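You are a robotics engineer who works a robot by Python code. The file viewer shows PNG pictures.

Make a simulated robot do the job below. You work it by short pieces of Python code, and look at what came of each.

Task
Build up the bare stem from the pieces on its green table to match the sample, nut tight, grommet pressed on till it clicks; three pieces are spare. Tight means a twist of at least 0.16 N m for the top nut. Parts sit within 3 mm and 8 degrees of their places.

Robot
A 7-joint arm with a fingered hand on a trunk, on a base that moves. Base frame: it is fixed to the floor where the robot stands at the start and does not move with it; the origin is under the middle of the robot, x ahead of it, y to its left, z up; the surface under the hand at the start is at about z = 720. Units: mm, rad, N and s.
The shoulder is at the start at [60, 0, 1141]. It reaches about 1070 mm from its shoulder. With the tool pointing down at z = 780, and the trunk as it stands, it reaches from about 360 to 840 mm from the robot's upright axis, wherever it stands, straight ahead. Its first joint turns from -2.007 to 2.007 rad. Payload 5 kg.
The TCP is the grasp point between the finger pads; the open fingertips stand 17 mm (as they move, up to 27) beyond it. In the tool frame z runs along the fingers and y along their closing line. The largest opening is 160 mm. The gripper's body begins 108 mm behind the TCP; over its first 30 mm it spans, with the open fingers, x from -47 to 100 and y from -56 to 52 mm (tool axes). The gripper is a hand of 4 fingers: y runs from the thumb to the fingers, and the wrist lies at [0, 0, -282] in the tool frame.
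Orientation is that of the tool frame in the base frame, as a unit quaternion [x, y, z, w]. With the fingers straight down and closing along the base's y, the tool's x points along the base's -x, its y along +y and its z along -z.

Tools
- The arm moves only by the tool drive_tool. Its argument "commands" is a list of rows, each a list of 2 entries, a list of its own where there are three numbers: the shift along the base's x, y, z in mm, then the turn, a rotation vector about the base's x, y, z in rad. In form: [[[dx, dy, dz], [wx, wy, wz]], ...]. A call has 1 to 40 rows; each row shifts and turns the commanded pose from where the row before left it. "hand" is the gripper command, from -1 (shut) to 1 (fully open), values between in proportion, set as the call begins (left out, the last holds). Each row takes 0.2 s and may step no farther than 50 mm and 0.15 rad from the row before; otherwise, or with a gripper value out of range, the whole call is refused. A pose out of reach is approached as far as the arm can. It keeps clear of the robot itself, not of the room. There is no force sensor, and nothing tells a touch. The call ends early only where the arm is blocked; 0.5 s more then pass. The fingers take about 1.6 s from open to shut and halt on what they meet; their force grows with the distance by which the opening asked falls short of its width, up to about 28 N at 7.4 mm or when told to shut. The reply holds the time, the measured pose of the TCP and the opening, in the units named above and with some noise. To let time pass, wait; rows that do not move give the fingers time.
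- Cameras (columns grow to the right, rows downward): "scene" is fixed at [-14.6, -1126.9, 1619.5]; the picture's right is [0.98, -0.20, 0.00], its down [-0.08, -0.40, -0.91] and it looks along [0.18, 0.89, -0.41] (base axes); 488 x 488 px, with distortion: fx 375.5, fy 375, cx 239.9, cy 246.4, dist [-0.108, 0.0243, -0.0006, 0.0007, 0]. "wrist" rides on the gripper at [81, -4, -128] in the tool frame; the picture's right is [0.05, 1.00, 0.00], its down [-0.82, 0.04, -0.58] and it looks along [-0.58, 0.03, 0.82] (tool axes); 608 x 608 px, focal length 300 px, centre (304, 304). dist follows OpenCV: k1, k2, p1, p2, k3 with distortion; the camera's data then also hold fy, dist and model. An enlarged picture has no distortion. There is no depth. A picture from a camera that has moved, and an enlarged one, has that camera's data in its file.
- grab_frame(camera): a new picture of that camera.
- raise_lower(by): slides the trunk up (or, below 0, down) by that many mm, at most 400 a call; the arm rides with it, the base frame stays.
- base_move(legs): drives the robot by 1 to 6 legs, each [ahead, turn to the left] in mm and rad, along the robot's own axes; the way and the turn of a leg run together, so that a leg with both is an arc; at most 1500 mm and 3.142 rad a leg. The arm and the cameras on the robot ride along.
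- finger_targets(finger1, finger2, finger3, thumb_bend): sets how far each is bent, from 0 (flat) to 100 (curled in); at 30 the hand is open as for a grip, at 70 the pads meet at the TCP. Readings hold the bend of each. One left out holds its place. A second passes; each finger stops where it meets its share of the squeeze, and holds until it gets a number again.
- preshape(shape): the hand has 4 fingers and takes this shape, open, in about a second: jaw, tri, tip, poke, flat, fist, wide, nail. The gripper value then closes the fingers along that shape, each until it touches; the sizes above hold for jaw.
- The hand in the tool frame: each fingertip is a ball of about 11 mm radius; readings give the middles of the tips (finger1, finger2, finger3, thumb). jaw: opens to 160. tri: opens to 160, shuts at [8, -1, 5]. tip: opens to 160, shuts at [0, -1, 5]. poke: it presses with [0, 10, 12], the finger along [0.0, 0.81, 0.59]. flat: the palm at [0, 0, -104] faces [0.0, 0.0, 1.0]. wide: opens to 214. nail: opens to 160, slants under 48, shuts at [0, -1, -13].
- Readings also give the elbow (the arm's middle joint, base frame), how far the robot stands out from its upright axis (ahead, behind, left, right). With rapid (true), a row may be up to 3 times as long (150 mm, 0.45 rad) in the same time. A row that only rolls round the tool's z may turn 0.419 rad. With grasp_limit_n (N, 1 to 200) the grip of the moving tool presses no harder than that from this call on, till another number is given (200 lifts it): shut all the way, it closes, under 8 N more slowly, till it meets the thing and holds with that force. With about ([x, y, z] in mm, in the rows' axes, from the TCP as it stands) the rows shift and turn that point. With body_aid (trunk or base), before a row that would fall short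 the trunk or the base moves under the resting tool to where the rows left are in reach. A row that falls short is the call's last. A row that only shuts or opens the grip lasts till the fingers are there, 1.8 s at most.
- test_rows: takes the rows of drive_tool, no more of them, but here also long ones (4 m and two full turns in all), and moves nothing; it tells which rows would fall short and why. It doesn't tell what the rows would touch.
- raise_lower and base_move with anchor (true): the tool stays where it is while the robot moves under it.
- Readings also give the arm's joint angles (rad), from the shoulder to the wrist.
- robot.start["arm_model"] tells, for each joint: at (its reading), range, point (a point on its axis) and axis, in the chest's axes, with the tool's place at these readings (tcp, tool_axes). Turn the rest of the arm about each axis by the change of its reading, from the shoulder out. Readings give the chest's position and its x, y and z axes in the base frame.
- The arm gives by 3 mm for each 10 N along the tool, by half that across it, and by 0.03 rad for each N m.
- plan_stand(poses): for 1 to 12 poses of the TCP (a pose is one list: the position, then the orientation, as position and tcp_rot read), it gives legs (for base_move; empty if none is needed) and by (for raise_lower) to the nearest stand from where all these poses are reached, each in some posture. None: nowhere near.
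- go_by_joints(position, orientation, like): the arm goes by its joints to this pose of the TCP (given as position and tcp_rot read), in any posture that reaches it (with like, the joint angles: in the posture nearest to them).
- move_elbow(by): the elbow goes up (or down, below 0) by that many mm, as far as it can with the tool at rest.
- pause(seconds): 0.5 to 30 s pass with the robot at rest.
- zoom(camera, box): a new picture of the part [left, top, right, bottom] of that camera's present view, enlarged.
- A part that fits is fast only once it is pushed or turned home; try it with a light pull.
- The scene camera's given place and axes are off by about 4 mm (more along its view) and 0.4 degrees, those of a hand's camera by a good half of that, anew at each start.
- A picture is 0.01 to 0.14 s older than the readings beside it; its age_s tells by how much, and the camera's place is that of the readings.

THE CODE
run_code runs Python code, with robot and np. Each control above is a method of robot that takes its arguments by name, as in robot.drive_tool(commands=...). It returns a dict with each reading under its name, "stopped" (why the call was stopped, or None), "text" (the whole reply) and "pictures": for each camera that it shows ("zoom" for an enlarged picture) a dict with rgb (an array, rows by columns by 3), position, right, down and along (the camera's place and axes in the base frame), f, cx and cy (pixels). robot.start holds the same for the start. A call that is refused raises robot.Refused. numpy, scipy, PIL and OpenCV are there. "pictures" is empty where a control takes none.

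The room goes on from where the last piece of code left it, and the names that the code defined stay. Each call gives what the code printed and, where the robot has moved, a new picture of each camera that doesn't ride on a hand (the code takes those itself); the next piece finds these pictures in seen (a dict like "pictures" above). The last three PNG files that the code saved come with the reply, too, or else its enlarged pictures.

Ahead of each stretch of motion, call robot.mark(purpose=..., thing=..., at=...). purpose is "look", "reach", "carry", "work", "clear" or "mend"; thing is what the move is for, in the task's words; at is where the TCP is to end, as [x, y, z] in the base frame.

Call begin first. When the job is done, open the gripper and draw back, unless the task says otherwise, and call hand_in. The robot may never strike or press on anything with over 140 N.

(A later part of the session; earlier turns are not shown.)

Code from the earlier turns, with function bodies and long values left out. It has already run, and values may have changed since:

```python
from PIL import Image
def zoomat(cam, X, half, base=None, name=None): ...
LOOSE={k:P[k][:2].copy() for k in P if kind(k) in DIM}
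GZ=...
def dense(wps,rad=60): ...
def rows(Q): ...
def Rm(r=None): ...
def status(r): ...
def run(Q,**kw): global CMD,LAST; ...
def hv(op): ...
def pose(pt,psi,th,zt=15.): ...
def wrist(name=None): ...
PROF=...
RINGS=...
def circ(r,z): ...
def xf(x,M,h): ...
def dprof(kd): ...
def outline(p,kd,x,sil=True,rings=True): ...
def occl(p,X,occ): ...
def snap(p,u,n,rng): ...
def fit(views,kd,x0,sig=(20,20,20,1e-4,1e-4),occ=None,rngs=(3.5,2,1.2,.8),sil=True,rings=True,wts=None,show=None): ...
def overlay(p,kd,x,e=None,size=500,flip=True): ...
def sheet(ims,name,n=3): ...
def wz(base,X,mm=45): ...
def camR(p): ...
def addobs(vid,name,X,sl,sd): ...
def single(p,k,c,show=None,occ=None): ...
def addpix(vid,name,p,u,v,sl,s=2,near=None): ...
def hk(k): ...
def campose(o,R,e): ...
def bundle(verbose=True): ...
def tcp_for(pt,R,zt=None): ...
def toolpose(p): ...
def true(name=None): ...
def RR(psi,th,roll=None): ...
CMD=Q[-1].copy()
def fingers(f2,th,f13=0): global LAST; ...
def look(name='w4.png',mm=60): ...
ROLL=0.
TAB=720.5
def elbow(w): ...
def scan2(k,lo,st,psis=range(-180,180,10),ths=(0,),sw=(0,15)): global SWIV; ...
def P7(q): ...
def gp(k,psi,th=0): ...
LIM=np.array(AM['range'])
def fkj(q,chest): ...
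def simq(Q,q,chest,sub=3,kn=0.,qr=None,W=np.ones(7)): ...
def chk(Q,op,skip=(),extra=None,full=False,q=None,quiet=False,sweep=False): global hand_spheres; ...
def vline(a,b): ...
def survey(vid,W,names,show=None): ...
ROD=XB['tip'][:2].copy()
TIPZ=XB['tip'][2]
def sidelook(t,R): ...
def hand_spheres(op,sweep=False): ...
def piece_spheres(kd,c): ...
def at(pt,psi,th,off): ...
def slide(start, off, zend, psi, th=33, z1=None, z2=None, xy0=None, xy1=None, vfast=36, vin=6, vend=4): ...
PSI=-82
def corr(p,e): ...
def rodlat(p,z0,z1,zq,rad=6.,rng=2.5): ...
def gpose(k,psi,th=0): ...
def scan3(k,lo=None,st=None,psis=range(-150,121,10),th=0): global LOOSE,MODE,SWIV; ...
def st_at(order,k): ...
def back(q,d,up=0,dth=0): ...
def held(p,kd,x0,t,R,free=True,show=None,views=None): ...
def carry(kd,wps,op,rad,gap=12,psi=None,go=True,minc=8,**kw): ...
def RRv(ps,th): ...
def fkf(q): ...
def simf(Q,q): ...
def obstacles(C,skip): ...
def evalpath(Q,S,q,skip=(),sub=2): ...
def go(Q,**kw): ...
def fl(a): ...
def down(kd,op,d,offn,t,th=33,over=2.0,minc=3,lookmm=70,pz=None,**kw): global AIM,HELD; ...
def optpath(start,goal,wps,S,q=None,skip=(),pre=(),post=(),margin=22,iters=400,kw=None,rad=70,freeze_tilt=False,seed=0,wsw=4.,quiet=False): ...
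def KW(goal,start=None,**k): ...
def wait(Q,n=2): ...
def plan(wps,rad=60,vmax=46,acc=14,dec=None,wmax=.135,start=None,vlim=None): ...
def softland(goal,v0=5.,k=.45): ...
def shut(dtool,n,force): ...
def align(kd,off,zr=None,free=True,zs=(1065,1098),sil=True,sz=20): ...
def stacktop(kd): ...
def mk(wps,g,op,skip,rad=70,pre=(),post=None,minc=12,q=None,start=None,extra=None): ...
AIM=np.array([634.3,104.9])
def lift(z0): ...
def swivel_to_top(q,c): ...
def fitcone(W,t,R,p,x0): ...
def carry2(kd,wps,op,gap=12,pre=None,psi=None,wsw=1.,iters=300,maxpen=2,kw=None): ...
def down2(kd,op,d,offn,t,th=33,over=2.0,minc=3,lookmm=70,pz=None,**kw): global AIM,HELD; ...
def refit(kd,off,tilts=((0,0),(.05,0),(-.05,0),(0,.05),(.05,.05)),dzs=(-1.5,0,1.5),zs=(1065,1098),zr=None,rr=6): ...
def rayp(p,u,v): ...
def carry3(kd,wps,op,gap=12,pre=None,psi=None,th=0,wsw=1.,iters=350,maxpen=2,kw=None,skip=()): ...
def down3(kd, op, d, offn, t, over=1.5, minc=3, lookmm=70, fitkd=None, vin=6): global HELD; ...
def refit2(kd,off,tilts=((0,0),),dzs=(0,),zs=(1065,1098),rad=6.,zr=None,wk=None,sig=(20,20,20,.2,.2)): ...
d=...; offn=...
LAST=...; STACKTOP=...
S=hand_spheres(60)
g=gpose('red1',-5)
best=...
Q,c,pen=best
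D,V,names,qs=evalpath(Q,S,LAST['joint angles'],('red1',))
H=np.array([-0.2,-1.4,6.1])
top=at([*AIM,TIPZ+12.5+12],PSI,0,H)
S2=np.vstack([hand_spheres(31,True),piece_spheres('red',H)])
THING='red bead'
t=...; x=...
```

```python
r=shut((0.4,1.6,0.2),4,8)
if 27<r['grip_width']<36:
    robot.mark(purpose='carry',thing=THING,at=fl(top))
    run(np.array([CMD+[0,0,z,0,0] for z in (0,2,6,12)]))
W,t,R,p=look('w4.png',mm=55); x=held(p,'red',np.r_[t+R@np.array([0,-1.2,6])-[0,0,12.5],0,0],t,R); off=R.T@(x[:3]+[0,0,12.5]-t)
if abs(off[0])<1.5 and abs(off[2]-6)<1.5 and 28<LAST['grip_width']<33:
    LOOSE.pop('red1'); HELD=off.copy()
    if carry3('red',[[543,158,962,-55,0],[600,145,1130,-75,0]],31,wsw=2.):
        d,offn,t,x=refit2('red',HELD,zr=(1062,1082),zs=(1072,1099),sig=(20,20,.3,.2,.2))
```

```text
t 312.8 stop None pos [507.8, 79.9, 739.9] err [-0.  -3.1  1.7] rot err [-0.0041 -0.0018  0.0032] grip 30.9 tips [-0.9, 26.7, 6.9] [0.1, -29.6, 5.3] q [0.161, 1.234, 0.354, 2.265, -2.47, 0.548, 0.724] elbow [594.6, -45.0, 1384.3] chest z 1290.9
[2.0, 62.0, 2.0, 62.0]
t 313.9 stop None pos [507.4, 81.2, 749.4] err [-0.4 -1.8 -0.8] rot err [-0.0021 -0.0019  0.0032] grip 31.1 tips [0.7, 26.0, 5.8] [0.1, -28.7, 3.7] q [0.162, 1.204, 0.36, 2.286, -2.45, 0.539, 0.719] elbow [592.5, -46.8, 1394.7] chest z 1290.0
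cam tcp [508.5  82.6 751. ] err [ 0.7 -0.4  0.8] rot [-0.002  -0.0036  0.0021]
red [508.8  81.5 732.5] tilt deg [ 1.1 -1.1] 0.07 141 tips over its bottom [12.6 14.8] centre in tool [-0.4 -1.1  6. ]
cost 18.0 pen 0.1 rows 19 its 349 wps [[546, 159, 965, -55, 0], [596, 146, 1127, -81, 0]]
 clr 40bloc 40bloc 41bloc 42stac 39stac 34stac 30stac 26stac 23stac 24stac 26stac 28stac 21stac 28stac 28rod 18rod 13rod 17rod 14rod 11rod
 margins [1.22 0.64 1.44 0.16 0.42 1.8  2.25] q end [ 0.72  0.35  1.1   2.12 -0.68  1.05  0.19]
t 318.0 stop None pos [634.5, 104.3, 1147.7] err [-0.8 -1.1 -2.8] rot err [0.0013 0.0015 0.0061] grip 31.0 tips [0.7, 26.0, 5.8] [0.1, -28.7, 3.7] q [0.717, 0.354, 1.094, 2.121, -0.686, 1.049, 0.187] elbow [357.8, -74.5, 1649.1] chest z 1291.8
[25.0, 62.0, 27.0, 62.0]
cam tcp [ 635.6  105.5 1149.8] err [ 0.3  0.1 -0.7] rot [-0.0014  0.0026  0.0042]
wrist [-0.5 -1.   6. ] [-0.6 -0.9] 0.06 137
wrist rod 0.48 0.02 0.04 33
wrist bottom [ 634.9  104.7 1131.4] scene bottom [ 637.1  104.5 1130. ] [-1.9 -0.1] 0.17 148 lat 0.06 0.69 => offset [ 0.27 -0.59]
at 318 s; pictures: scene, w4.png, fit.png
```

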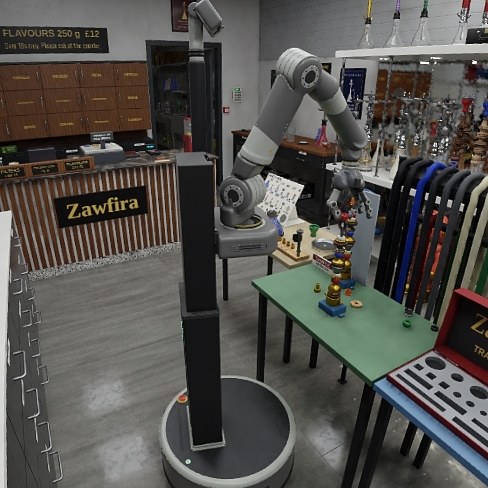

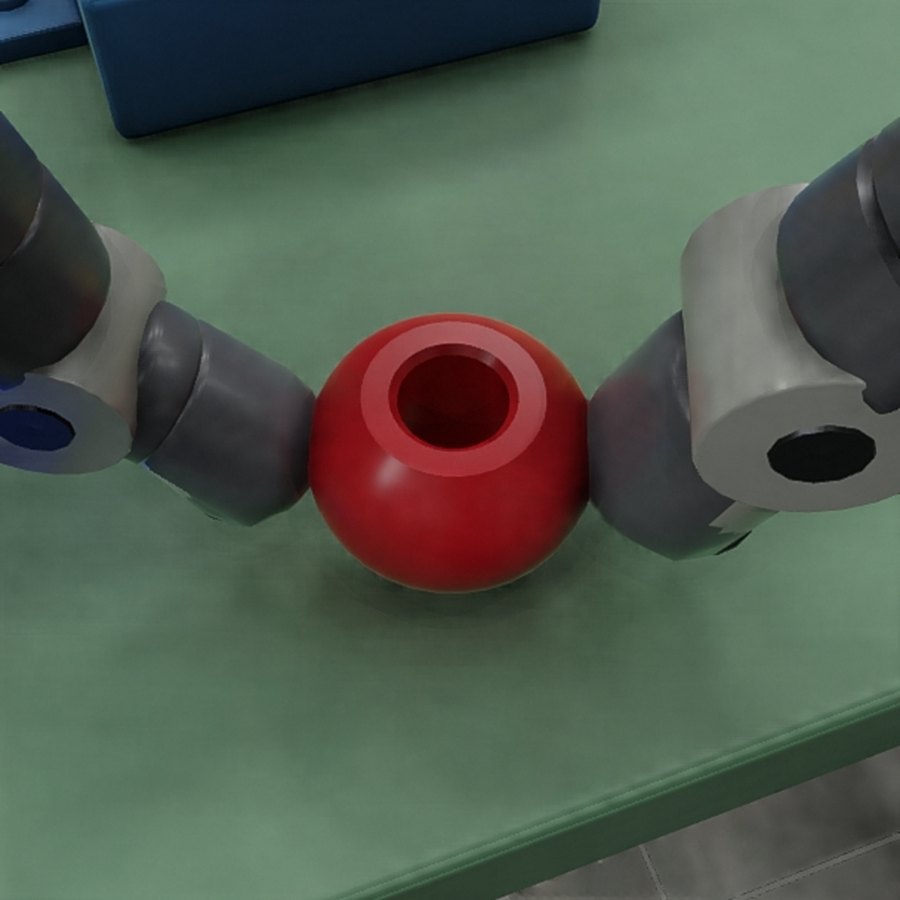

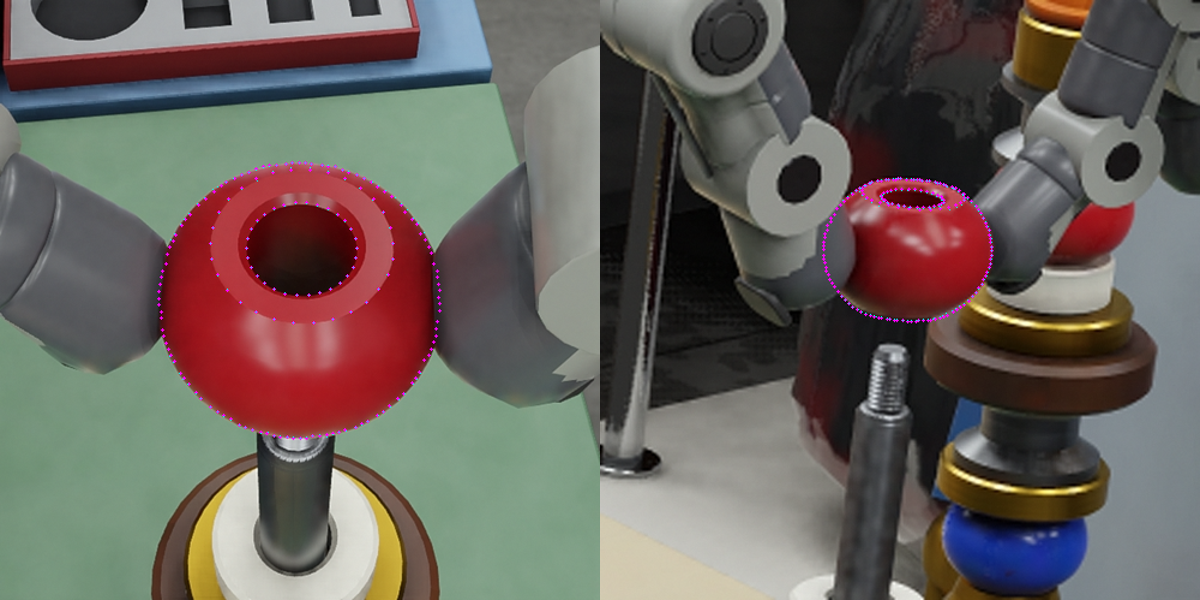

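```python
x=down3('red',31,d,offn,t,over=1.5,minc=0)
for th in (0,4,8,12):
    print(th,end=' '); scan3('spool2',psis=range(-100,100,10),th=th)
```

```text
aim [634.27 105.27]
rows 11 min clearance (9.0, 'rod/0') at row 5 | limit margins [1.24 0.67 1.47 0.39 2.05 1.81 2.61] min|q6| 0.89 max dq 0.04 q end [ 0.57  0.49  0.95  2.17 -0.82  0.89  0.39]
t 320.5 stop None pos [634.9, 103.5, 1079.3] err [-0.3 -2.4  0.9] rot err [0.     0.     0.0033] grip 31.0 tips [0.7, 26.0, 5.8] [0.1, -28.7, 3.7] q [0.579, 0.489, 0.953, 2.171, -0.82, 0.89, 0.386] elbow [405.6, -84.3, 1624.6] chest z 1290.0
[25.0, 62.0, 27.0, 62.0]
cam tcp [ 633.9  104.2 1079.7] err [-1.3 -1.7  1.2] rot [-0.0011  0.0014  0.0017]
red [ 633.   104.  1062.8] tilt deg [-1.  -0.7] 0.11 128 tips over its bottom [11.1 13.2] centre in tool [-0.1 -0.9  4.4]
seat expected 1058.5
0 spool2 70:47rack/ 80:41rack/ 90:26green
4 spool2 -20:7rack/ -10:21green 0:29green 10:36green 20:44green 30:52black 40:55black 50:57light 60:58rack/ 70:49rack/ 80:41green
8 spool2 -20:8rack/ -10:20green 0:27green 10:35green 20:43green 30:51green 40:53black 50:57light 60:61rack/ 70:52rack/ 80:42green
12 spool2 -20:10rack/ -10:18green 0:25green 10:33green 20:41green 30:49green 40:52black 50:56light 60:63black 70:54rack/ 80:42green
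at 320 s; pictures: scene, w4.png, h.png
```

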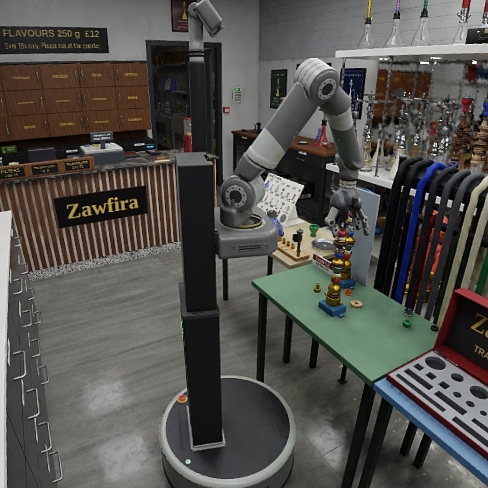

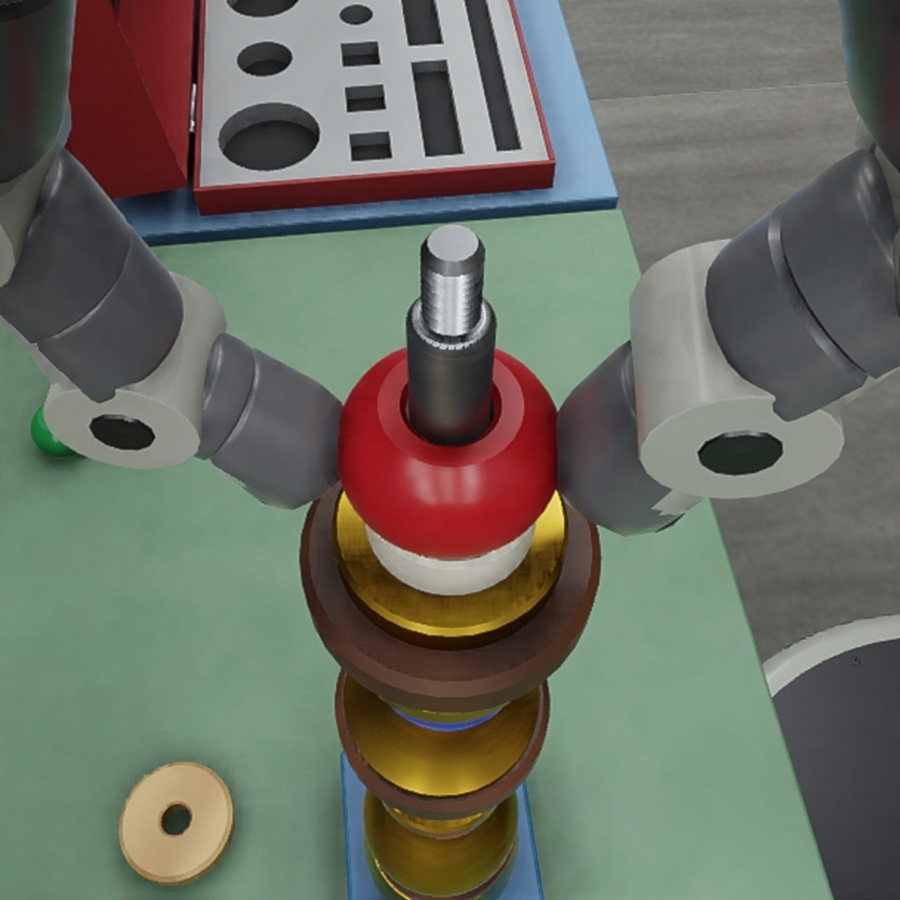

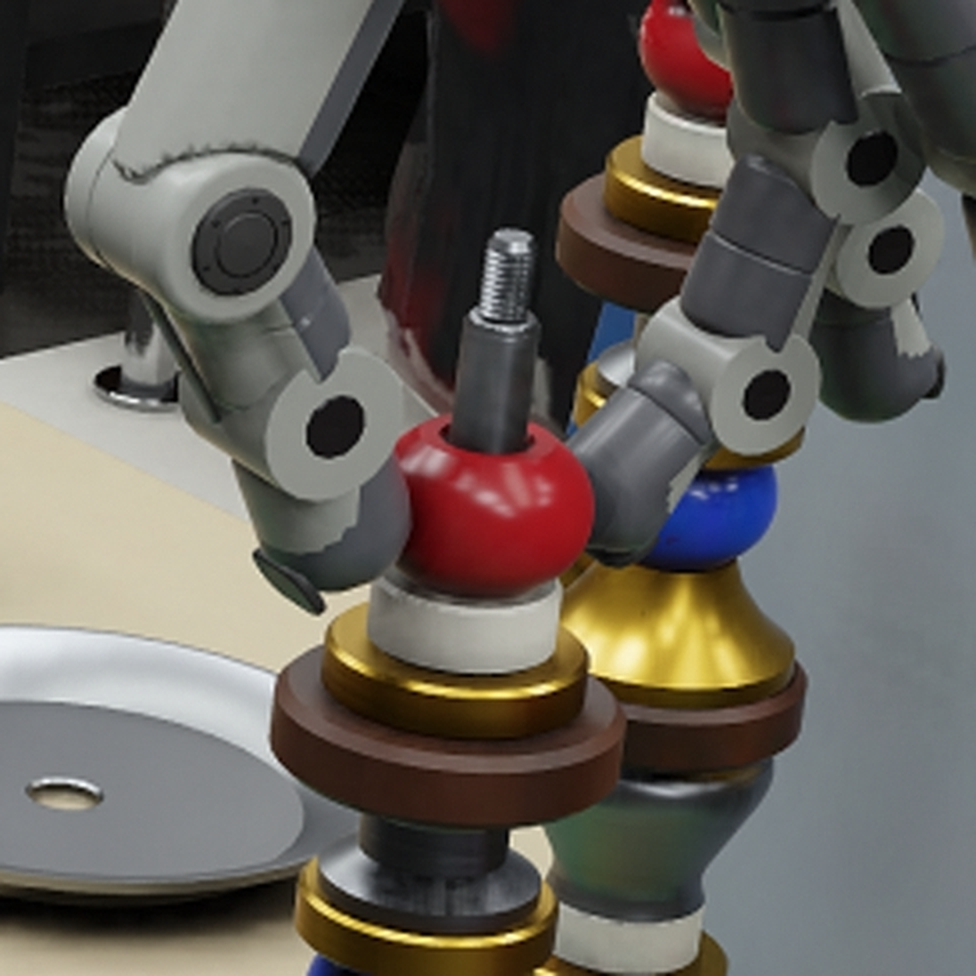

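```python
STACKTOP+=25; print(ROLL)
g=gpose('spool2',15,6); S=hand_spheres(56)
Q,c,pen=optpath(CMD,g,[[700,50,1100,-65,0],[880,0,930,0,6]],S,skip=('spool2',),pre=[CMD+[0,0,20,0,0],CMD+[4,-25,45,0,0]],post=[g+[-3,0,60,0,0]],kw=KW(g),iters=500,wsw=2.)
print(robot.test_rows(commands=rows(Q))['text'][:300])
D,V,names,qs=evalpath(Q,S,LAST['joint angles'],('spool2',)); print({n:int(v) for n,v in zip(names,V[:,-1]) if v<60}); print(np.round(qs[::4],2))
```

```text
0.0
cost 20.8 pen 0.0 rows 22 its 499 wps [[684, 61, 1097, -51, 2], [872, 13, 882, 4, 6]]
 clr 6stac 6stac 8stac 22stac 23stac 23stac 26stac 35stac 53stac 36rod 21rod 33stac 49stac 73stac 101boar 95rack 77gree 59gree 49gree 44gree 42gree 40gree 39gree
 margins [1.25 0.73 1.53 0.39 1.54 1.85 1.29] q end [ 0.32  1.65  0.77  0.84 -1.3   0.98 -1.71]
every row is in reach
fingertips at the last pose, as now bent (base frame): [[887.0, 87.0, 730.0], [935.0, 26.0, 732.0], [946.0, 100.0, 736.0], [949.0, -27.0, 734.0]]
{'green': 39, 'black': 50}
[[ 0.58  0.49  0.95  2.17 -0.82  0.89  0.39]
 [ 0.62  0.45  1.    2.16 -0.78  0.93  0.33]
 [ 0.71  0.44  1.04  2.12 -0.79  0.99  0.12]
 [ 0.69  0.52  1.01  2.08 -0.9   1.01 -0.09]
 [ 0.64  0.65  0.95  2.01 -1.03  1.   -0.29]
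 [ 0.57  0.81  0.87  1.89 -1.17  0.97 -0.5 ]
 [ 0.52  0.99  0.8   1.73 -1.27  0.95 -0.76]
 [ 0.48  1.17  0.77  1.52 -1.32  0.94 -1.09]
 [ 0.42  1.38  0.76  1.23 -1.32  0.96 -1.44]
 [ 0.36  1.54  0.77  0.97 -1.31  0.99 -1.66]
 [ 0.33  1.62  0.77  0.88 -1.3   0.98 -1.7 ]
 [ 0.32  1.65  0.77  0.84 -1.3   0.98 -1.71]]
at 320 s; pictures: scene
```

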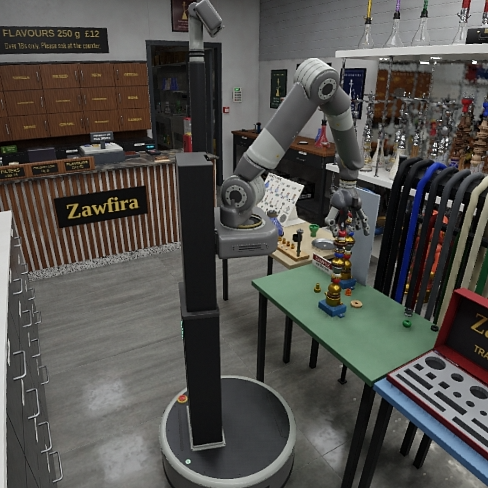

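```python
for th in (0,2,4):
    g=gpose('spool2',12,th)
    Q=plan([CMD+[0,0,20,0,0],CMD+[4,-25,45,0,0],[684,61,1097,-51,0],[872,13,882,2,th+1],g+[-2,0,60,0,0],g],rad=[35,35,70,70,35],**KW(g))
    tr=robot.test_rows(commands=rows(Q))['text']; D,V,names,qs=evalpath(Q,S,LAST['joint angles'],('spool2',)); print(th,tr[:60],np.round(qs[-1],2),int(V[:,6:].min()))
    if tr.startswith('every') and qs[-1,3]>.62 and V[:,6:].min()>15: break
else: raise SystemExit
robot.mark(purpose='clear',thing=THING,at=fl(CMD+[4,-25,45,0,0]))
run(np.array([CMD]*2),hand=hv(54))
THING='steel spool'; robot.mark(purpose='reach',thing=THING,at=fl(g))
go(Q)
W,t,R,p=look(mm=55); show=[]; x=held(p,'spool',np.r_[LOOSE['spool2'],TAB,0,0],t,R,free=False,show=show)
Image.fromarray(show[0]).resize((700,700)).save('fit.png'); stacktop('red')
```

```text
0 every row is in reach
fingertips at the last pose, as now be [ 0.21  1.73  0.76  0.57 -1.26  1.21 -1.87] 22
2 every row is in reach
fingertips at the last pose, as now be [ 0.25  1.69  0.76  0.68 -1.27  1.12 -1.79] 22
t 322.0 stop None pos [633.1, 105.3, 1078.3] err [-2.1 -0.6 -0.1] rot err [0.     0.     0.0033] grip 54.1 tips [-0.9, 38.4, 6.0] [0.1, -39.1, 4.3] q [0.578, 0.489, 0.951, 2.175, -0.82, 0.885, 0.387] elbow [405.6, -84.3, 1624.6] chest z 1289.8
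t 326.6 stop None pos [941.8, 0.7, 738.9] err [ 0.  -0.8  0.5] rot err [ 0.0001  0.0027 -0.0009] grip 54.7 tips [-0.9, 38.4, 6.0] [0.4, -40.5, 4.2] q [0.246, 1.684, 0.737, 0.682, -1.237, 1.117, -1.791] elbow [596.2, -66.1, 1217.7] chest z 1289.8
cam tcp [940.6   1.6 739.6] err [-1.1  0.1  1.2] rot [-0.0021 -0.0006 -0.0025]
spool [943.8   2.7 718.8] tilt deg [ 0. -0.] 0.17 139 tips over its bottom [14.8 16.7] centre in tool [-2.9  0.5  9.9]
stack top by scene 1085.8 expected 1083.5 0.23 151
at 327 s; pictures: scene, w4.png, fit.png
```

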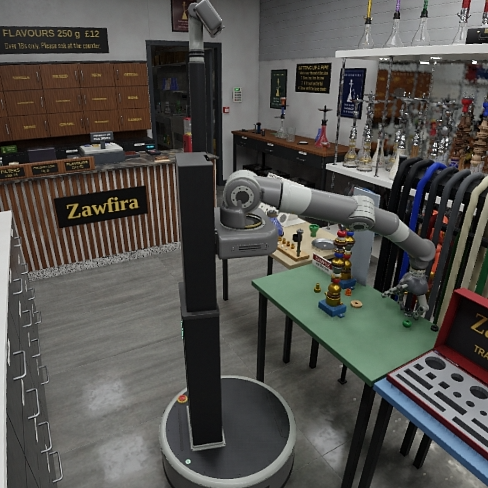

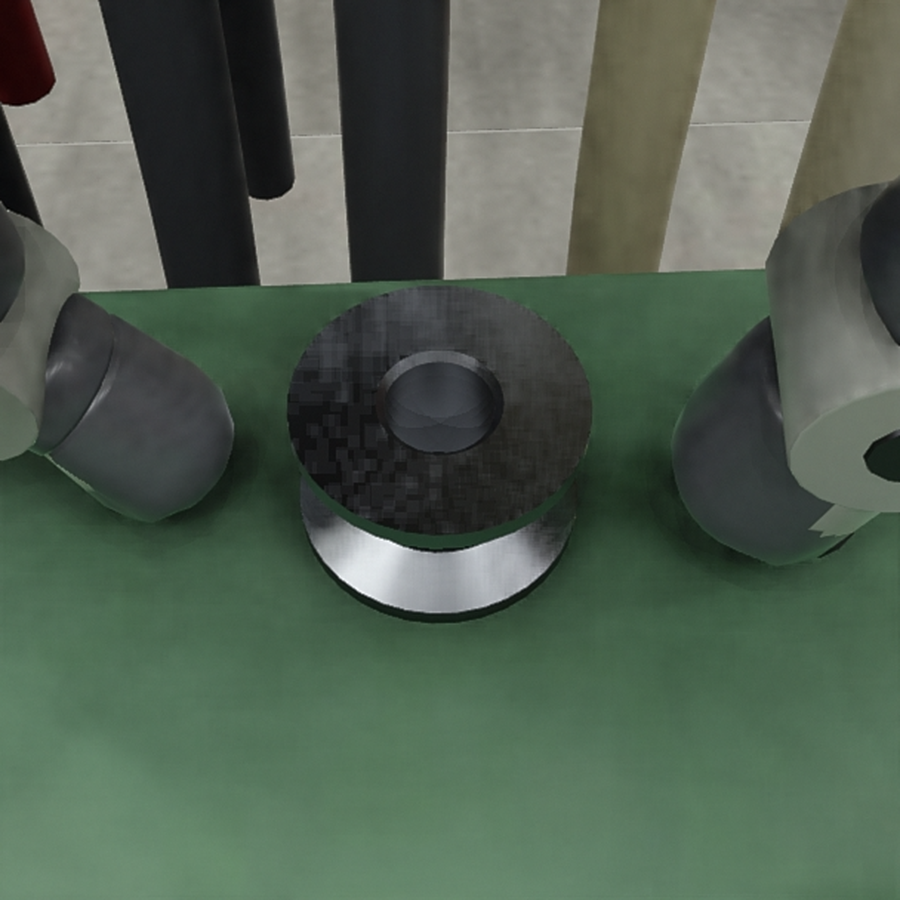

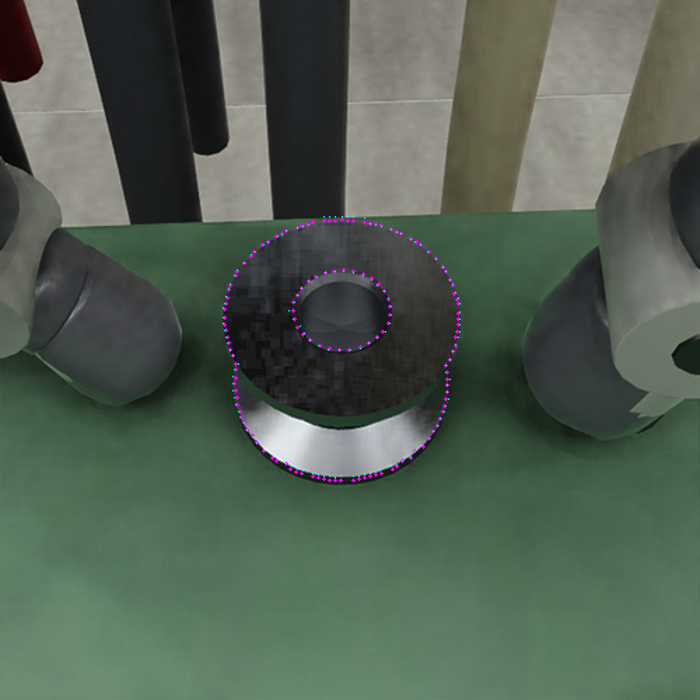

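```python
x,e,n=fit([p],'spoolw',np.r_[943,2.5,720],sig=(20,20,20,1e-4,1e-4),rngs=(2,1.2,.8,.5)); off=R.T@(x[:3]+[0,0,11]-t); print(np.round(x,1),e,n,np.round(off,1))
assert e<.1 and abs(off[0])<3
r=shut((off[0]-0.1,off[1]+1.0,np.clip(off[2]-7,0,1.5)),4,8)
if 22<r['grip_width']<36:
    robot.mark(purpose='carry',thing=THING,at=fl(at([*AIM,TIPZ+23],PSI,2,np.array([0,-1,5.]))))
    run(np.array([CMD+[0,0,z,0,0] for z in (0,2,6,12)]))
W,t,R,p=look(mm=55); show=[]; x=held(p,'spoolw',np.r_[t+R@np.array([0,-.6,5])-[0,0,11],0,0],t,R,show=show); off=R.T@(x[:3]+[0,0,11]-t)
Image.fromarray(show[0]).resize((700,700)).save('fit.png')
```

```text
[942.2   2.3 720.5  -0.    0. ] 0.06 137 [-1.3  0.4  8.1]
t 327.8 stop None pos [942.6, -0.5, 738.9] err [-0.3 -3.7  1.6] rot err [-0.0075 -0.0021 -0.0011] grip 33.8 tips [-0.5, 27.1, 5.6] [-0.3, -28.5, 3.0] q [0.239, 1.688, 0.735, 0.67, -1.239, 1.119, -1.791] elbow [595.9, -62.2, 1217.7] chest z 1289.7
[1.0, 62.0, 1.0, 62.0]
t 329.0 stop None pos [942.9, 1.9, 747.9] err [-0.  -1.3 -1.4] rot err [-0.0037  0.0003 -0.001 ] grip 24.7 tips [-0.1, 20.3, 6.4] [0.4, -23.3, 2.6] q [0.248, 1.663, 0.733, 0.703, -1.236, 1.121, -1.78] elbow [598.1, -66.8, 1227.6] chest z 1289.7
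cam tcp [943.4   2.2 749. ] err [ 0.5 -1.  -0.3] rot [-0.0032 -0.001  -0.0047]
spoolw [943.1   3.  732.9] tilt deg [-3.7 -1.3] 0.05 113 tips over its bottom [ 9.7 13.6] centre in tool [0.4 0.9 5.1]
at 329 s; pictures: scene, w4.png, fit.png
```

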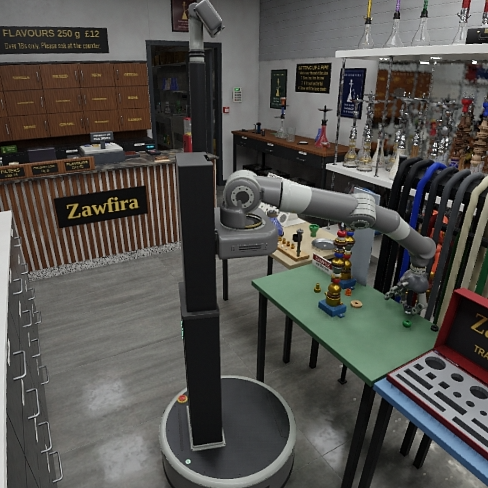

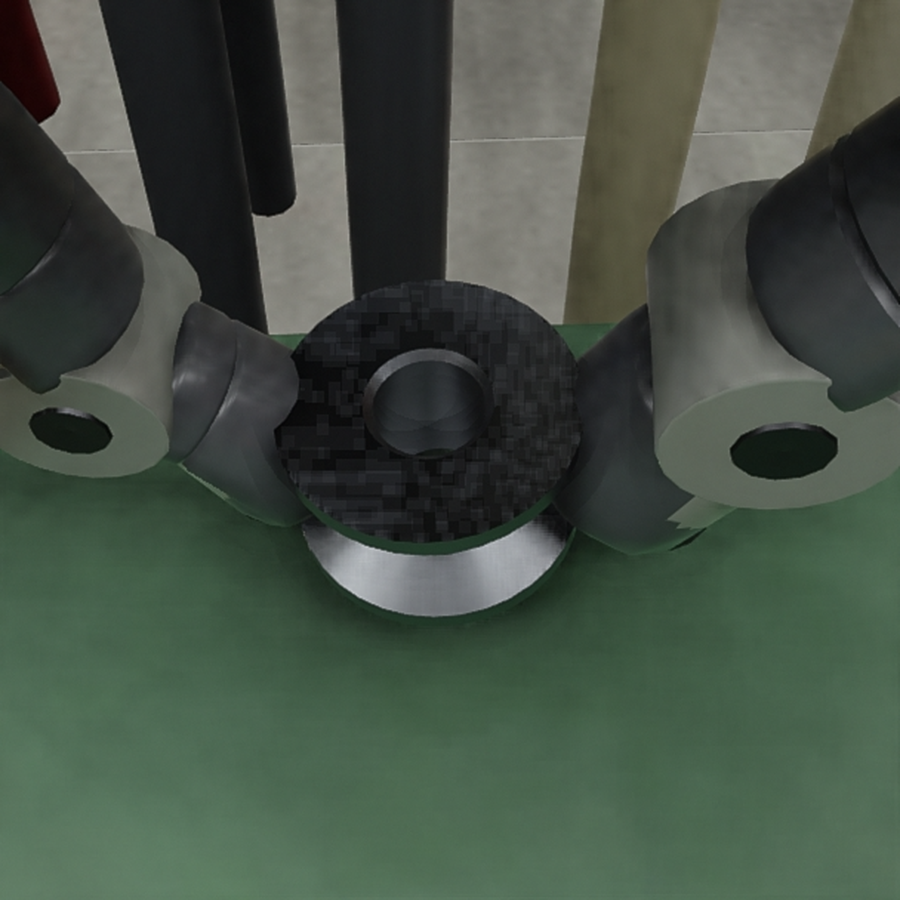

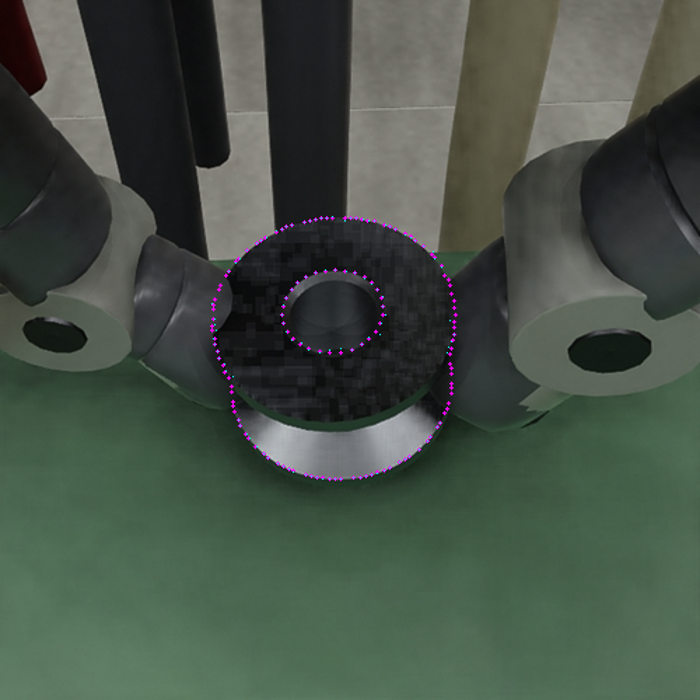

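```python
LOOSE.pop('spool2'); HELD=off.copy()
if carry3('spool',[[860,10,930,-15,2],[700,70,1140,-70,2]],27,th=2,wsw=2.,pre=[CMD+[-3,0,45,0,0]]):
    d,offn,t,x=refit2('spool',HELD,wk='spoolw',zr=(1087,1100),zs=(1088,1101))
```

```text
cost 18.9 pen 0.0 rows 24 its 349 wps [[814, 40, 980, 6, 2], [702, 78, 1124, -34, 2]]
 clr 46gree 47gree 50gree 55gree 65rack 82rack 96boar 88boar 83boar 78stac 63rod 50rod 57rod 60stac 45stac 38stac 29rod 18rod 14rod 14rod 16rod 18rod 17rod 14rod 10rod
 margins [1.3  0.62 1.54 0.44 1.61 1.74 1.22] q end [ 0.62  0.31  1.    2.12 -0.66  1.04  0.19]
t 334.5 stop None pos [632.9, 102.3, 1145.5] err [-0.6 -2.3 -2.6] rot err [-0.0036  0.0036 -0.0009] grip 22.6 tips [-0.1, 20.3, 6.4] [0.1, -22.0, 4.2] q [0.661, 0.332, 1.051, 2.128, -0.702, 1.052, 0.216] elbow [356.3, -64.2, 1650.5] chest z 1291.2
[28.0, 65.0, 26.0, 65.0]
cam tcp [ 632.7  103.4 1148.2] err [-0.8 -1.2  0.1] rot [-0.0055  0.0028 -0.0006]
wrist [0.3 1.4 5. ] [-2.9  2.7] 0.03 103
wrist rod 1.73 0.21 0.63 13
wrist bottom [ 633.4  103.  1132.2] scene bottom [ 635.9  103.  1132.2] [-2.7  3. ] 0.06 91 lat -0.29 0.4 => offset [ 0.32 -0.3 ]
at 334 s; pictures: scene, fit.png
```

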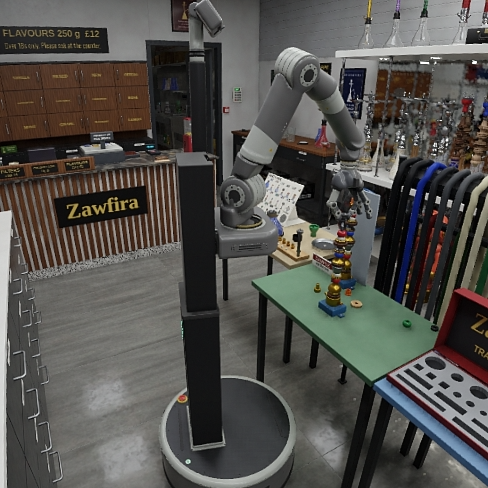

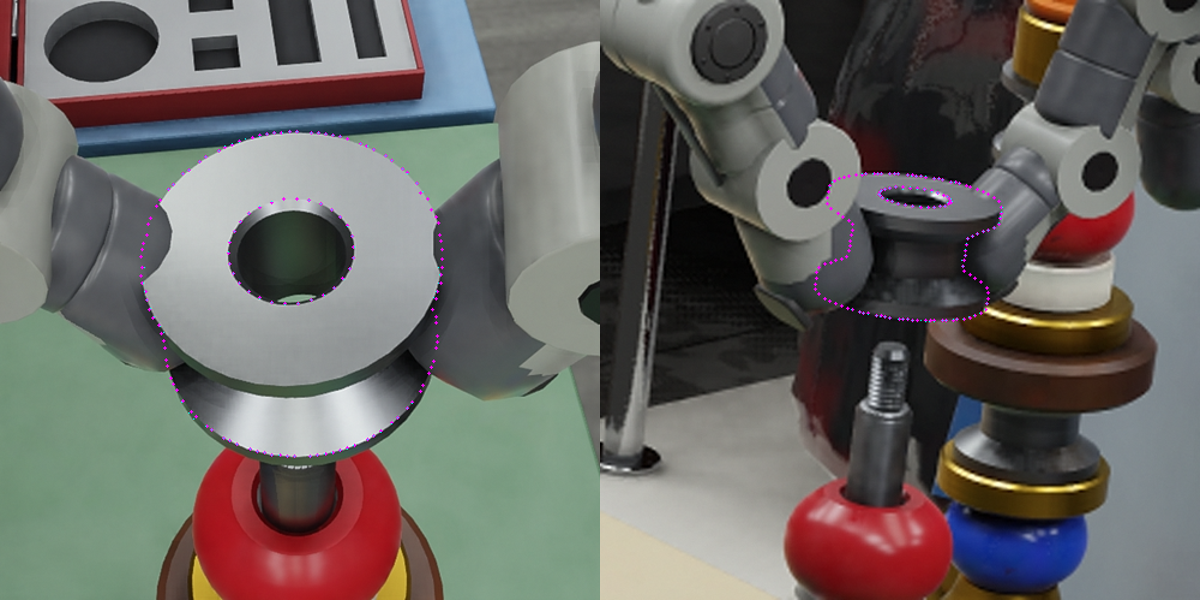

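```python
HELD=offn.copy(); c0=CMD[:3]+RR(*CMD[3:])@HELD; dc=d+np.array([.3,.2]); xy=c0[:2]-0.8*(dc-0.4*(t-CMD[:3])[:2]); print(xy)
w1=at([*xy,c0[2]-7],PSI,-.5,HELD); e=at([*xy,STACKTOP+11+2],PSI,-.5,HELD)
QS=plan([w1,e],rad=3,vmax=7,acc=5,dec=4)
robot.mark(purpose='carry',thing=THING,at=fl(e)); go(QS)
W,t,R,p=look(mm=60); x=held(p,'spoolw',np.r_[t+R@HELD-[0,0,11],0,0],t,R); print(STACKTOP)
zoomat('scene',[*ROD,STACKTOP+15],16,name='h.png')
```

```text
[634.03502756 104.49822091]
t 336.7 stop None pos [633.1, 102.6, 1101.0] err [ 0.4 -1.4 -0.5] rot err [-0.0006  0.005   0.0005] grip 22.6 tips [-0.1, 20.3, 6.4] [-1.0, -22.2, 2.9] q [0.609, 0.428, 0.972, 2.166, -0.735, 0.923, 0.297] elbow [389.8, -77.1, 1636.2] chest z 1291.3
cam tcp [ 631.8  103.7 1102.3] err [-1.  -0.3  0.8] rot [-0.0046  0.0031 -0.0016]
spoolw [ 633.2  104.2 1086.6] tilt deg [-0.   2.9] 0.03 109 tips over its bottom [ 9.2 12.9] centre in tool [0.2 1.6 4.7]
1083.5
at 337 s; pictures: scene, w4.png, h.png
```

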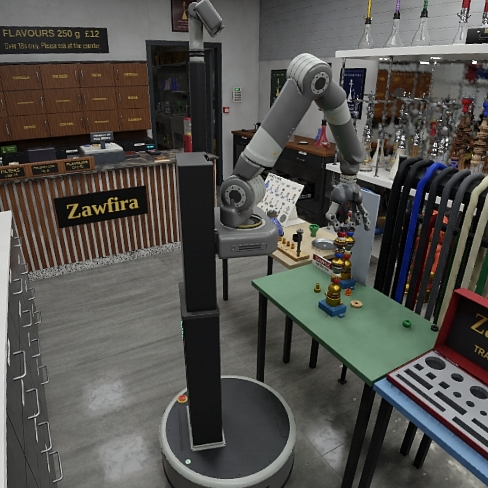

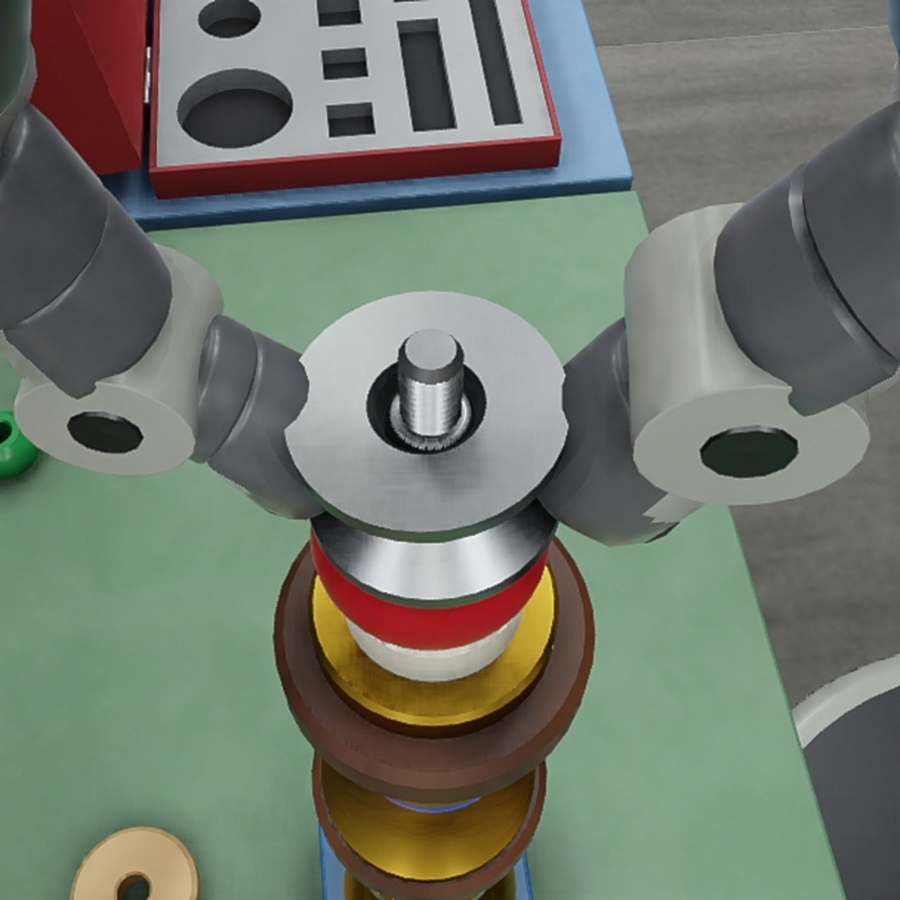

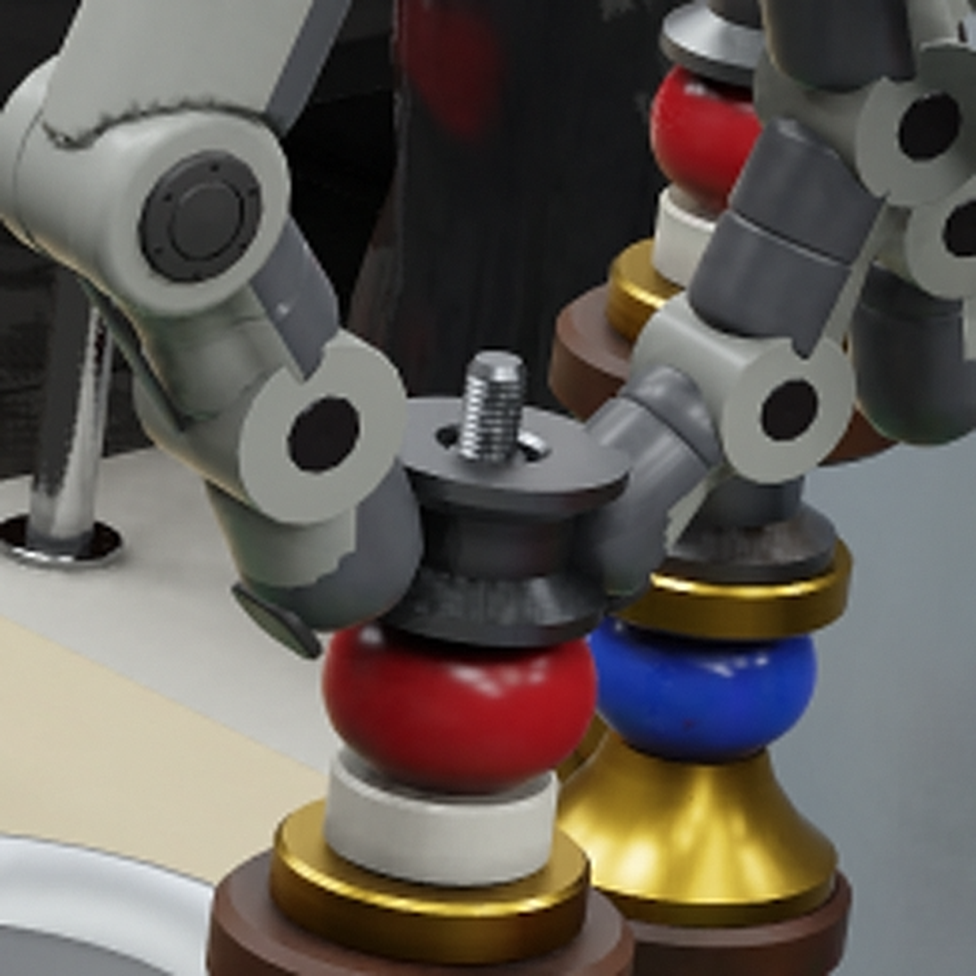

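```python
STACKTOP+=22; print(STACKTOP, PROF['nut'],RINGS.get('nut'),PROF['grommet'],RINGS.get('grommet'),LIM)
GZ['nut']=12.7
scan3('nut',psis=range(-100,131,10))
lo=dict(LOOSE); lo.pop('nut'); scan3('grommet',lo=lo,st=1146,psis=range(-180,181,10))
q0=np.array(LAST['joint angles']); qt,E=swivel_to_top(q0,CMD); print(np.round(qt,2),np.round(E))
S=hand_spheres(54); g=gpose('nut',55)
for q in (q0,(q0+qt)/2,qt):
    Q,c,pen=optpath(CMD,g,[[620,200,1110,-30,0],[610,270,920,45,0]],S,q=q,skip=('nut',),pre=[CMD+[0,0,20,0,0],CMD+[-3,25,42,0,0]],post=[g+[0,0,70,0,0]],kw=KW(g),iters=300)
    D,V,names,qs=evalpath(Q,S,q,('nut',)); print({n:int(v) for n,v in zip(names,V[:,-1]) if v<60})
```

```text
1105.5 [(15, 0), (16, 1), (16, 15), (15, 16), (8, 16.1), (8, 38), (6.5, 40)] [(4, 40)] [(15, 0), (15, 3.5), (12.5, 3.6), (11.2, 23)] [(8.5, 23)] [[-1.95477  1.95477]
 [-0.31416  2.70526]
 [-2.56563  2.56563]
 [ 0.03491  2.56563]
 [-2.86234  2.86234]
 [-2.86234  2.86234]
 [-3.00197  3.00197]]
nut -30:9sbloc -20:27hub/1 -10:23hub/1 0:23hub/1 10:28hub/1 20:37hub/1 30:42block 40:48block 50:56block 60:45stack 70:34stack 80:26stack 90:23stack 100:26stack 110:34stack 120:33lug/4 130:17lug/4
grommet -140:6light 40:6sbloc 50:13samp/ 60:14samp/ 70:11samp/ 80:11samp/ 90:7block
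[-0.15  0.26  0.1   2.17 -0.24  0.83 -0.09] [ 356.   25. 1654.]
cost 19.9 pen 0.1 rows 26 its 299 wps [[617, 194, 1114, -37, 0], [628, 265, 925, 22, 0]]
 clr 2stac 2stac 6stac 21stac 27stac 29stac 30stac 31stac 33stac 32stac 30stac 24stac 22stac 24stac 22stac 30stac 40stac 50stac 59stac 67stac 64stac 47stac 32stac 23stac 15stac 12stac 10stac
 margins [1.31 0.68 1.46 0.4  1.22 1.83 1.88] q end [-0.03  1.35  0.61  1.76 -1.65  0.7  -1.08]
{'rod': 14, 'stack': 10, 'block': 59, 'grommet': 56}
cost 19.2 pen 0.1 rows 26 its 299 wps [[614, 192, 1105, -35, 0], [625, 277, 899, 28, 0]]
 clr 2stac 2stac 6stac 21stac 26stac 27stac 28stac 29stac 31stac 31stac 30stac 24stac 23stac 24stac 23stac 32stac 44stac 55stac 65stac 73stac 69stac 57stac 50stac 43stac 39stac 35stac 34stac
 margins [1.69 0.55 1.85 0.4  1.49 1.91 1.85] q end [-0.2   1.26  0.42  1.76 -1.37  0.49 -1.11]
{'rod': 42, 'stack': 34, 'block': 59, 'grommet': 56}
cost 18.7 pen 0.1 rows 26 its 299 wps [[614, 192, 1105, -35, 0], [625, 277, 899, 28, 0]]
 clr 2stac 2stac 6stac 21stac 26stac 27stac 28stac 29stac 31stac 31stac 30stac 24stac 23stac 24stac 23stac 32stac 44stac 55stac 65stac 73stac 69stac 57stac 52stac 51stac 51stac 51stac 51stac
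 margins [1.58 0.52 2.24 0.4  1.93 1.92 1.65] q end [-0.38  1.21  0.22  1.76 -0.93  0.31 -1.32]
{'stack': 51, 'block': 59, 'grommet': 56}
at 337 s; pictures: none, as the robot has not moved
```

```python
st0=STACKTOP; STACKTOP=1146; lo0=dict(LOOSE); LOOSE.pop('nut')
for psi,th in ((50,0),(60,0),(70,0),(60,3),(50,3),(-140,0),(-135,-3),(100,0),(110,0)):
    gg=gpose('grommet',psi,th); hov=gg+[0,0,300,0,0]
    Qx=plan([[650,150,1250,psi,0],hov],start=CMD); D,V,names,qs=evalpath(Qx,hand_spheres(44),qt,('grommet',))
    qh,E=swivel_to_top(qs[-1],hov); Qy=plan([gg],start=hov); D,V,names,qs=evalpath(Qy,hand_spheres(44,True),qh,('grommet',))
    qg,E=swivel_to_top(qs[-1],gg); D2,V2,_,_=evalpath(np.array([gg,gg]),hand_spheres(44,True),qg,('grommet',))
    print(psi,th,np.round(qs[-1],2),{n:int(v) for n,v in zip(names,V.min(1)) if v<35},'| top at grasp',{n:int(v) for n,v in zip(names,V2[:,-1]) if v<35})
STACKTOP=st0; LOOSE.update(lo0)
```

```text
50 0 [-0.35  1.28  0.02  1.44 -0.17  0.49 -2.17] {'stack': 12, 'samp': 13, 'shub': 28, 'sblock': 19} | top at grasp {'stack': 12, 'samp': 13, 'shub': 28, 'sblock': 19}
60 0 [-0.35  1.28  0.02  1.44 -0.17  0.48 -2.34] {'stack': 12, 'samp': 14, 'sblock': 25, 'slug': 33} | top at grasp {'stack': 12, 'samp': 14, 'sblock': 25, 'slug': 33}
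70 0 [-0.35  1.28  0.02  1.45 -0.17  0.48 -2.52] {'stack': 12, 'samp': 11, 'sblock': 31, 'slug': 28} | top at grasp {'stack': 12, 'samp': 11, 'sblock': 31, 'slug': 28}
60 3 [-0.33  1.26  0.03  1.49 -0.09  0.4  -2.4 ] {'rod': 28, 'stack': 3, 'samp': 20, 'sblock': 25, 'slug': 33} | top at grasp {'rod': 29, 'stack': 4, 'samp': 20, 'sblock': 25, 'slug': 33}
50 3 [-0.33  1.26  0.03  1.49 -0.1   0.39 -2.2 ] {'rod': 29, 'stack': 4, 'samp': 20, 'shub': 30, 'sblock': 19} | top at grasp {'rod': 29, 'stack': 4, 'samp': 20, 'shub': 30, 'sblock': 19}
-140 0 [-0.35  1.28  0.02  1.44 -0.17  0.49  1.14] {'stack': 11, 'samp': 9, 'shub': 32, 'sblock': 12, 'board': 21, 'light': 5} | top at grasp {'stack': 11, 'samp': 9, 'shub': 32, 'sblock': 12, 'board': 21, 'light': 5}
-135 -3 [-0.33  1.26  0.03  1.49 -0.11  0.39  1.03] {'rod': 29, 'stack': 4, 'samp': 2, 'sblock': 15, 'board': 31, 'light': 13} | top at grasp {'rod': 29, 'stack': 4, 'samp': 2, 'sblock': 15, 'board': 31, 'light': 13}
100 0 [-0.35  1.28  0.02  1.45 -0.17  0.48 -3.04] {'stack': 12, 'hub': 5, 'block': -10, 'lug': 16, 'samp': 15, 'shub': 20, 'sblock': 31, 'slug': 11} | top at grasp {'stack': 11, 'hub': 10, 'block': -10, 'lug': 16, 'samp': 15, 'shub': 22, 'sblock': 31, 'slug': 11}
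110 0 [-0.35  1.28  0.02  1.45 -0.17  0.48 -3.22] {'rod': 19, 'stack': -2, 'hub': -5, 'block': -9, 'lug': 18, 'samp': 15, 'shub': 12, 'sblock': 23, 'slug': 5} | top at grasp {'rod': 19, 'stack': -2, 'hub': -5, 'block': -9, 'lug': 18, 'samp': 15, 'shub': 13, 'sblock': 23, 'slug': 5}
at 337 s; pictures: none, as the robot has not moved
```

```python
g=gpose('nut',55); hov=g+[0,0,110,0,0]; S=hand_spheres(50)
Q,c,pen=optpath(CMD,hov,[[617,194,1114,-37,0],[628,262,950,30,0]],S,skip=('nut',),pre=[CMD+[0,0,20,0,0],CMD+[-3,25,42,0,0]],iters=300)
assert pen<2
robot.mark(purpose='clear',thing=THING,at=fl(CMD+[-3,25,42,0,0]))
run(np.array([CMD]*2),hand=hv(50))
THING='top nut'; robot.mark(purpose='reach',thing=THING,at=fl(g))
go(Q); stacktop('spool')
print(np.round(swivel_to_top(LAST['joint angles'],CMD)[1]))
LAST=robot.move_elbow(by=70); status(LAST)
W,t,R=true(); p=wz(W,[*LOOSE['nut'],TAB+20],40); show=[]
x,e,n=fit([p],'nut',np.r_[LOOSE['nut'],TAB],sig=(20,20,.5,1e-4,1e-4),show=show); print(np.round(x,1),e,n)
Image.fromarray(show[0]).resize((800,800)).save('fit.png')
Qd=plan([g],**KW(g)); D,V,names,qs=evalpath(Qd,S,LAST['joint angles'],('nut',)); print({n:int(v) for n,v in zip(names,V.min(1)) if v<60},np.round(qs[-1],2))
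```

```text
cost 17.7 pen 0.1 rows 24 its 299 wps [[617, 177, 1100, -43, 1], [613, 257, 941, 10, 0]]
 clr 0stac 0stac 4stac 19stac 24stac 23stac 23stac 26stac 28stac 29stac 28stac 26stac 26stac 22stac 26stac 30stac 36stac 44stac 52stac 61stac 69stac 61stac 55stac 52stac 51stac
 margins [1.31 0.68 1.49 0.4  1.36 1.85 1.8 ] q end [ 0.06  1.13  0.74  1.92 -1.51  0.8  -1.2 ]
t 338.2 stop None pos [633.2, 102.5, 1100.7] err [ 0.5 -1.5 -0.8] rot err [-0.0006  0.005   0.0005] grip 51.0 tips [-0.5, 34.8, 5.7] [-0.3, -37.2, 4.1] q [0.609, 0.428, 0.972, 2.166, -0.735, 0.922, 0.297] elbow [389.8, -77.1, 1636.2] chest z 1291.2
t 343.4 stop None pos [629.5, 262.2, 847.4] err [-1.2  0.2 -1. ] rot err [-0.0035 -0.0018  0.0022] grip 51.0 tips [-0.5, 34.8, 5.7] [-0.3, -37.2, 4.1] q [0.054, 1.133, 0.737, 1.92, -1.511, 0.798, -1.196] elbow [580.7, 10.8, 1428.8] chest z 1290.4
stack top by scene 1107.5 expected 1105.5 0.12 139
[ 504.  173. 1493.]
t 345.4 stop None pos [629.5, 262.3, 847.6] err [-1.2  0.3 -0.8] rot err [-0.0035 -0.0018  0.0022] grip 51.0 tips [-0.5, 34.8, 5.7] [-0.3, -37.2, 4.1] q [-0.476, 0.927, 0.105, 1.92, -0.379, 0.356, -1.806] elbow [515.0, 156.0, 1492.4] chest z 1291.4
cam tcp [630.6 262.6 848.1] err [-0.1  0.6 -0.3] rot [-0.001  -0.0038 -0.0002]
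[632.2 263.5 720.4   0.   -0. ] 0.13 138
{'stack': 51, 'grommet': 57} [-0.51  1.19  0.06  1.76 -0.36  0.23 -1.75]
at 345 s; pictures: scene, fit.png
```

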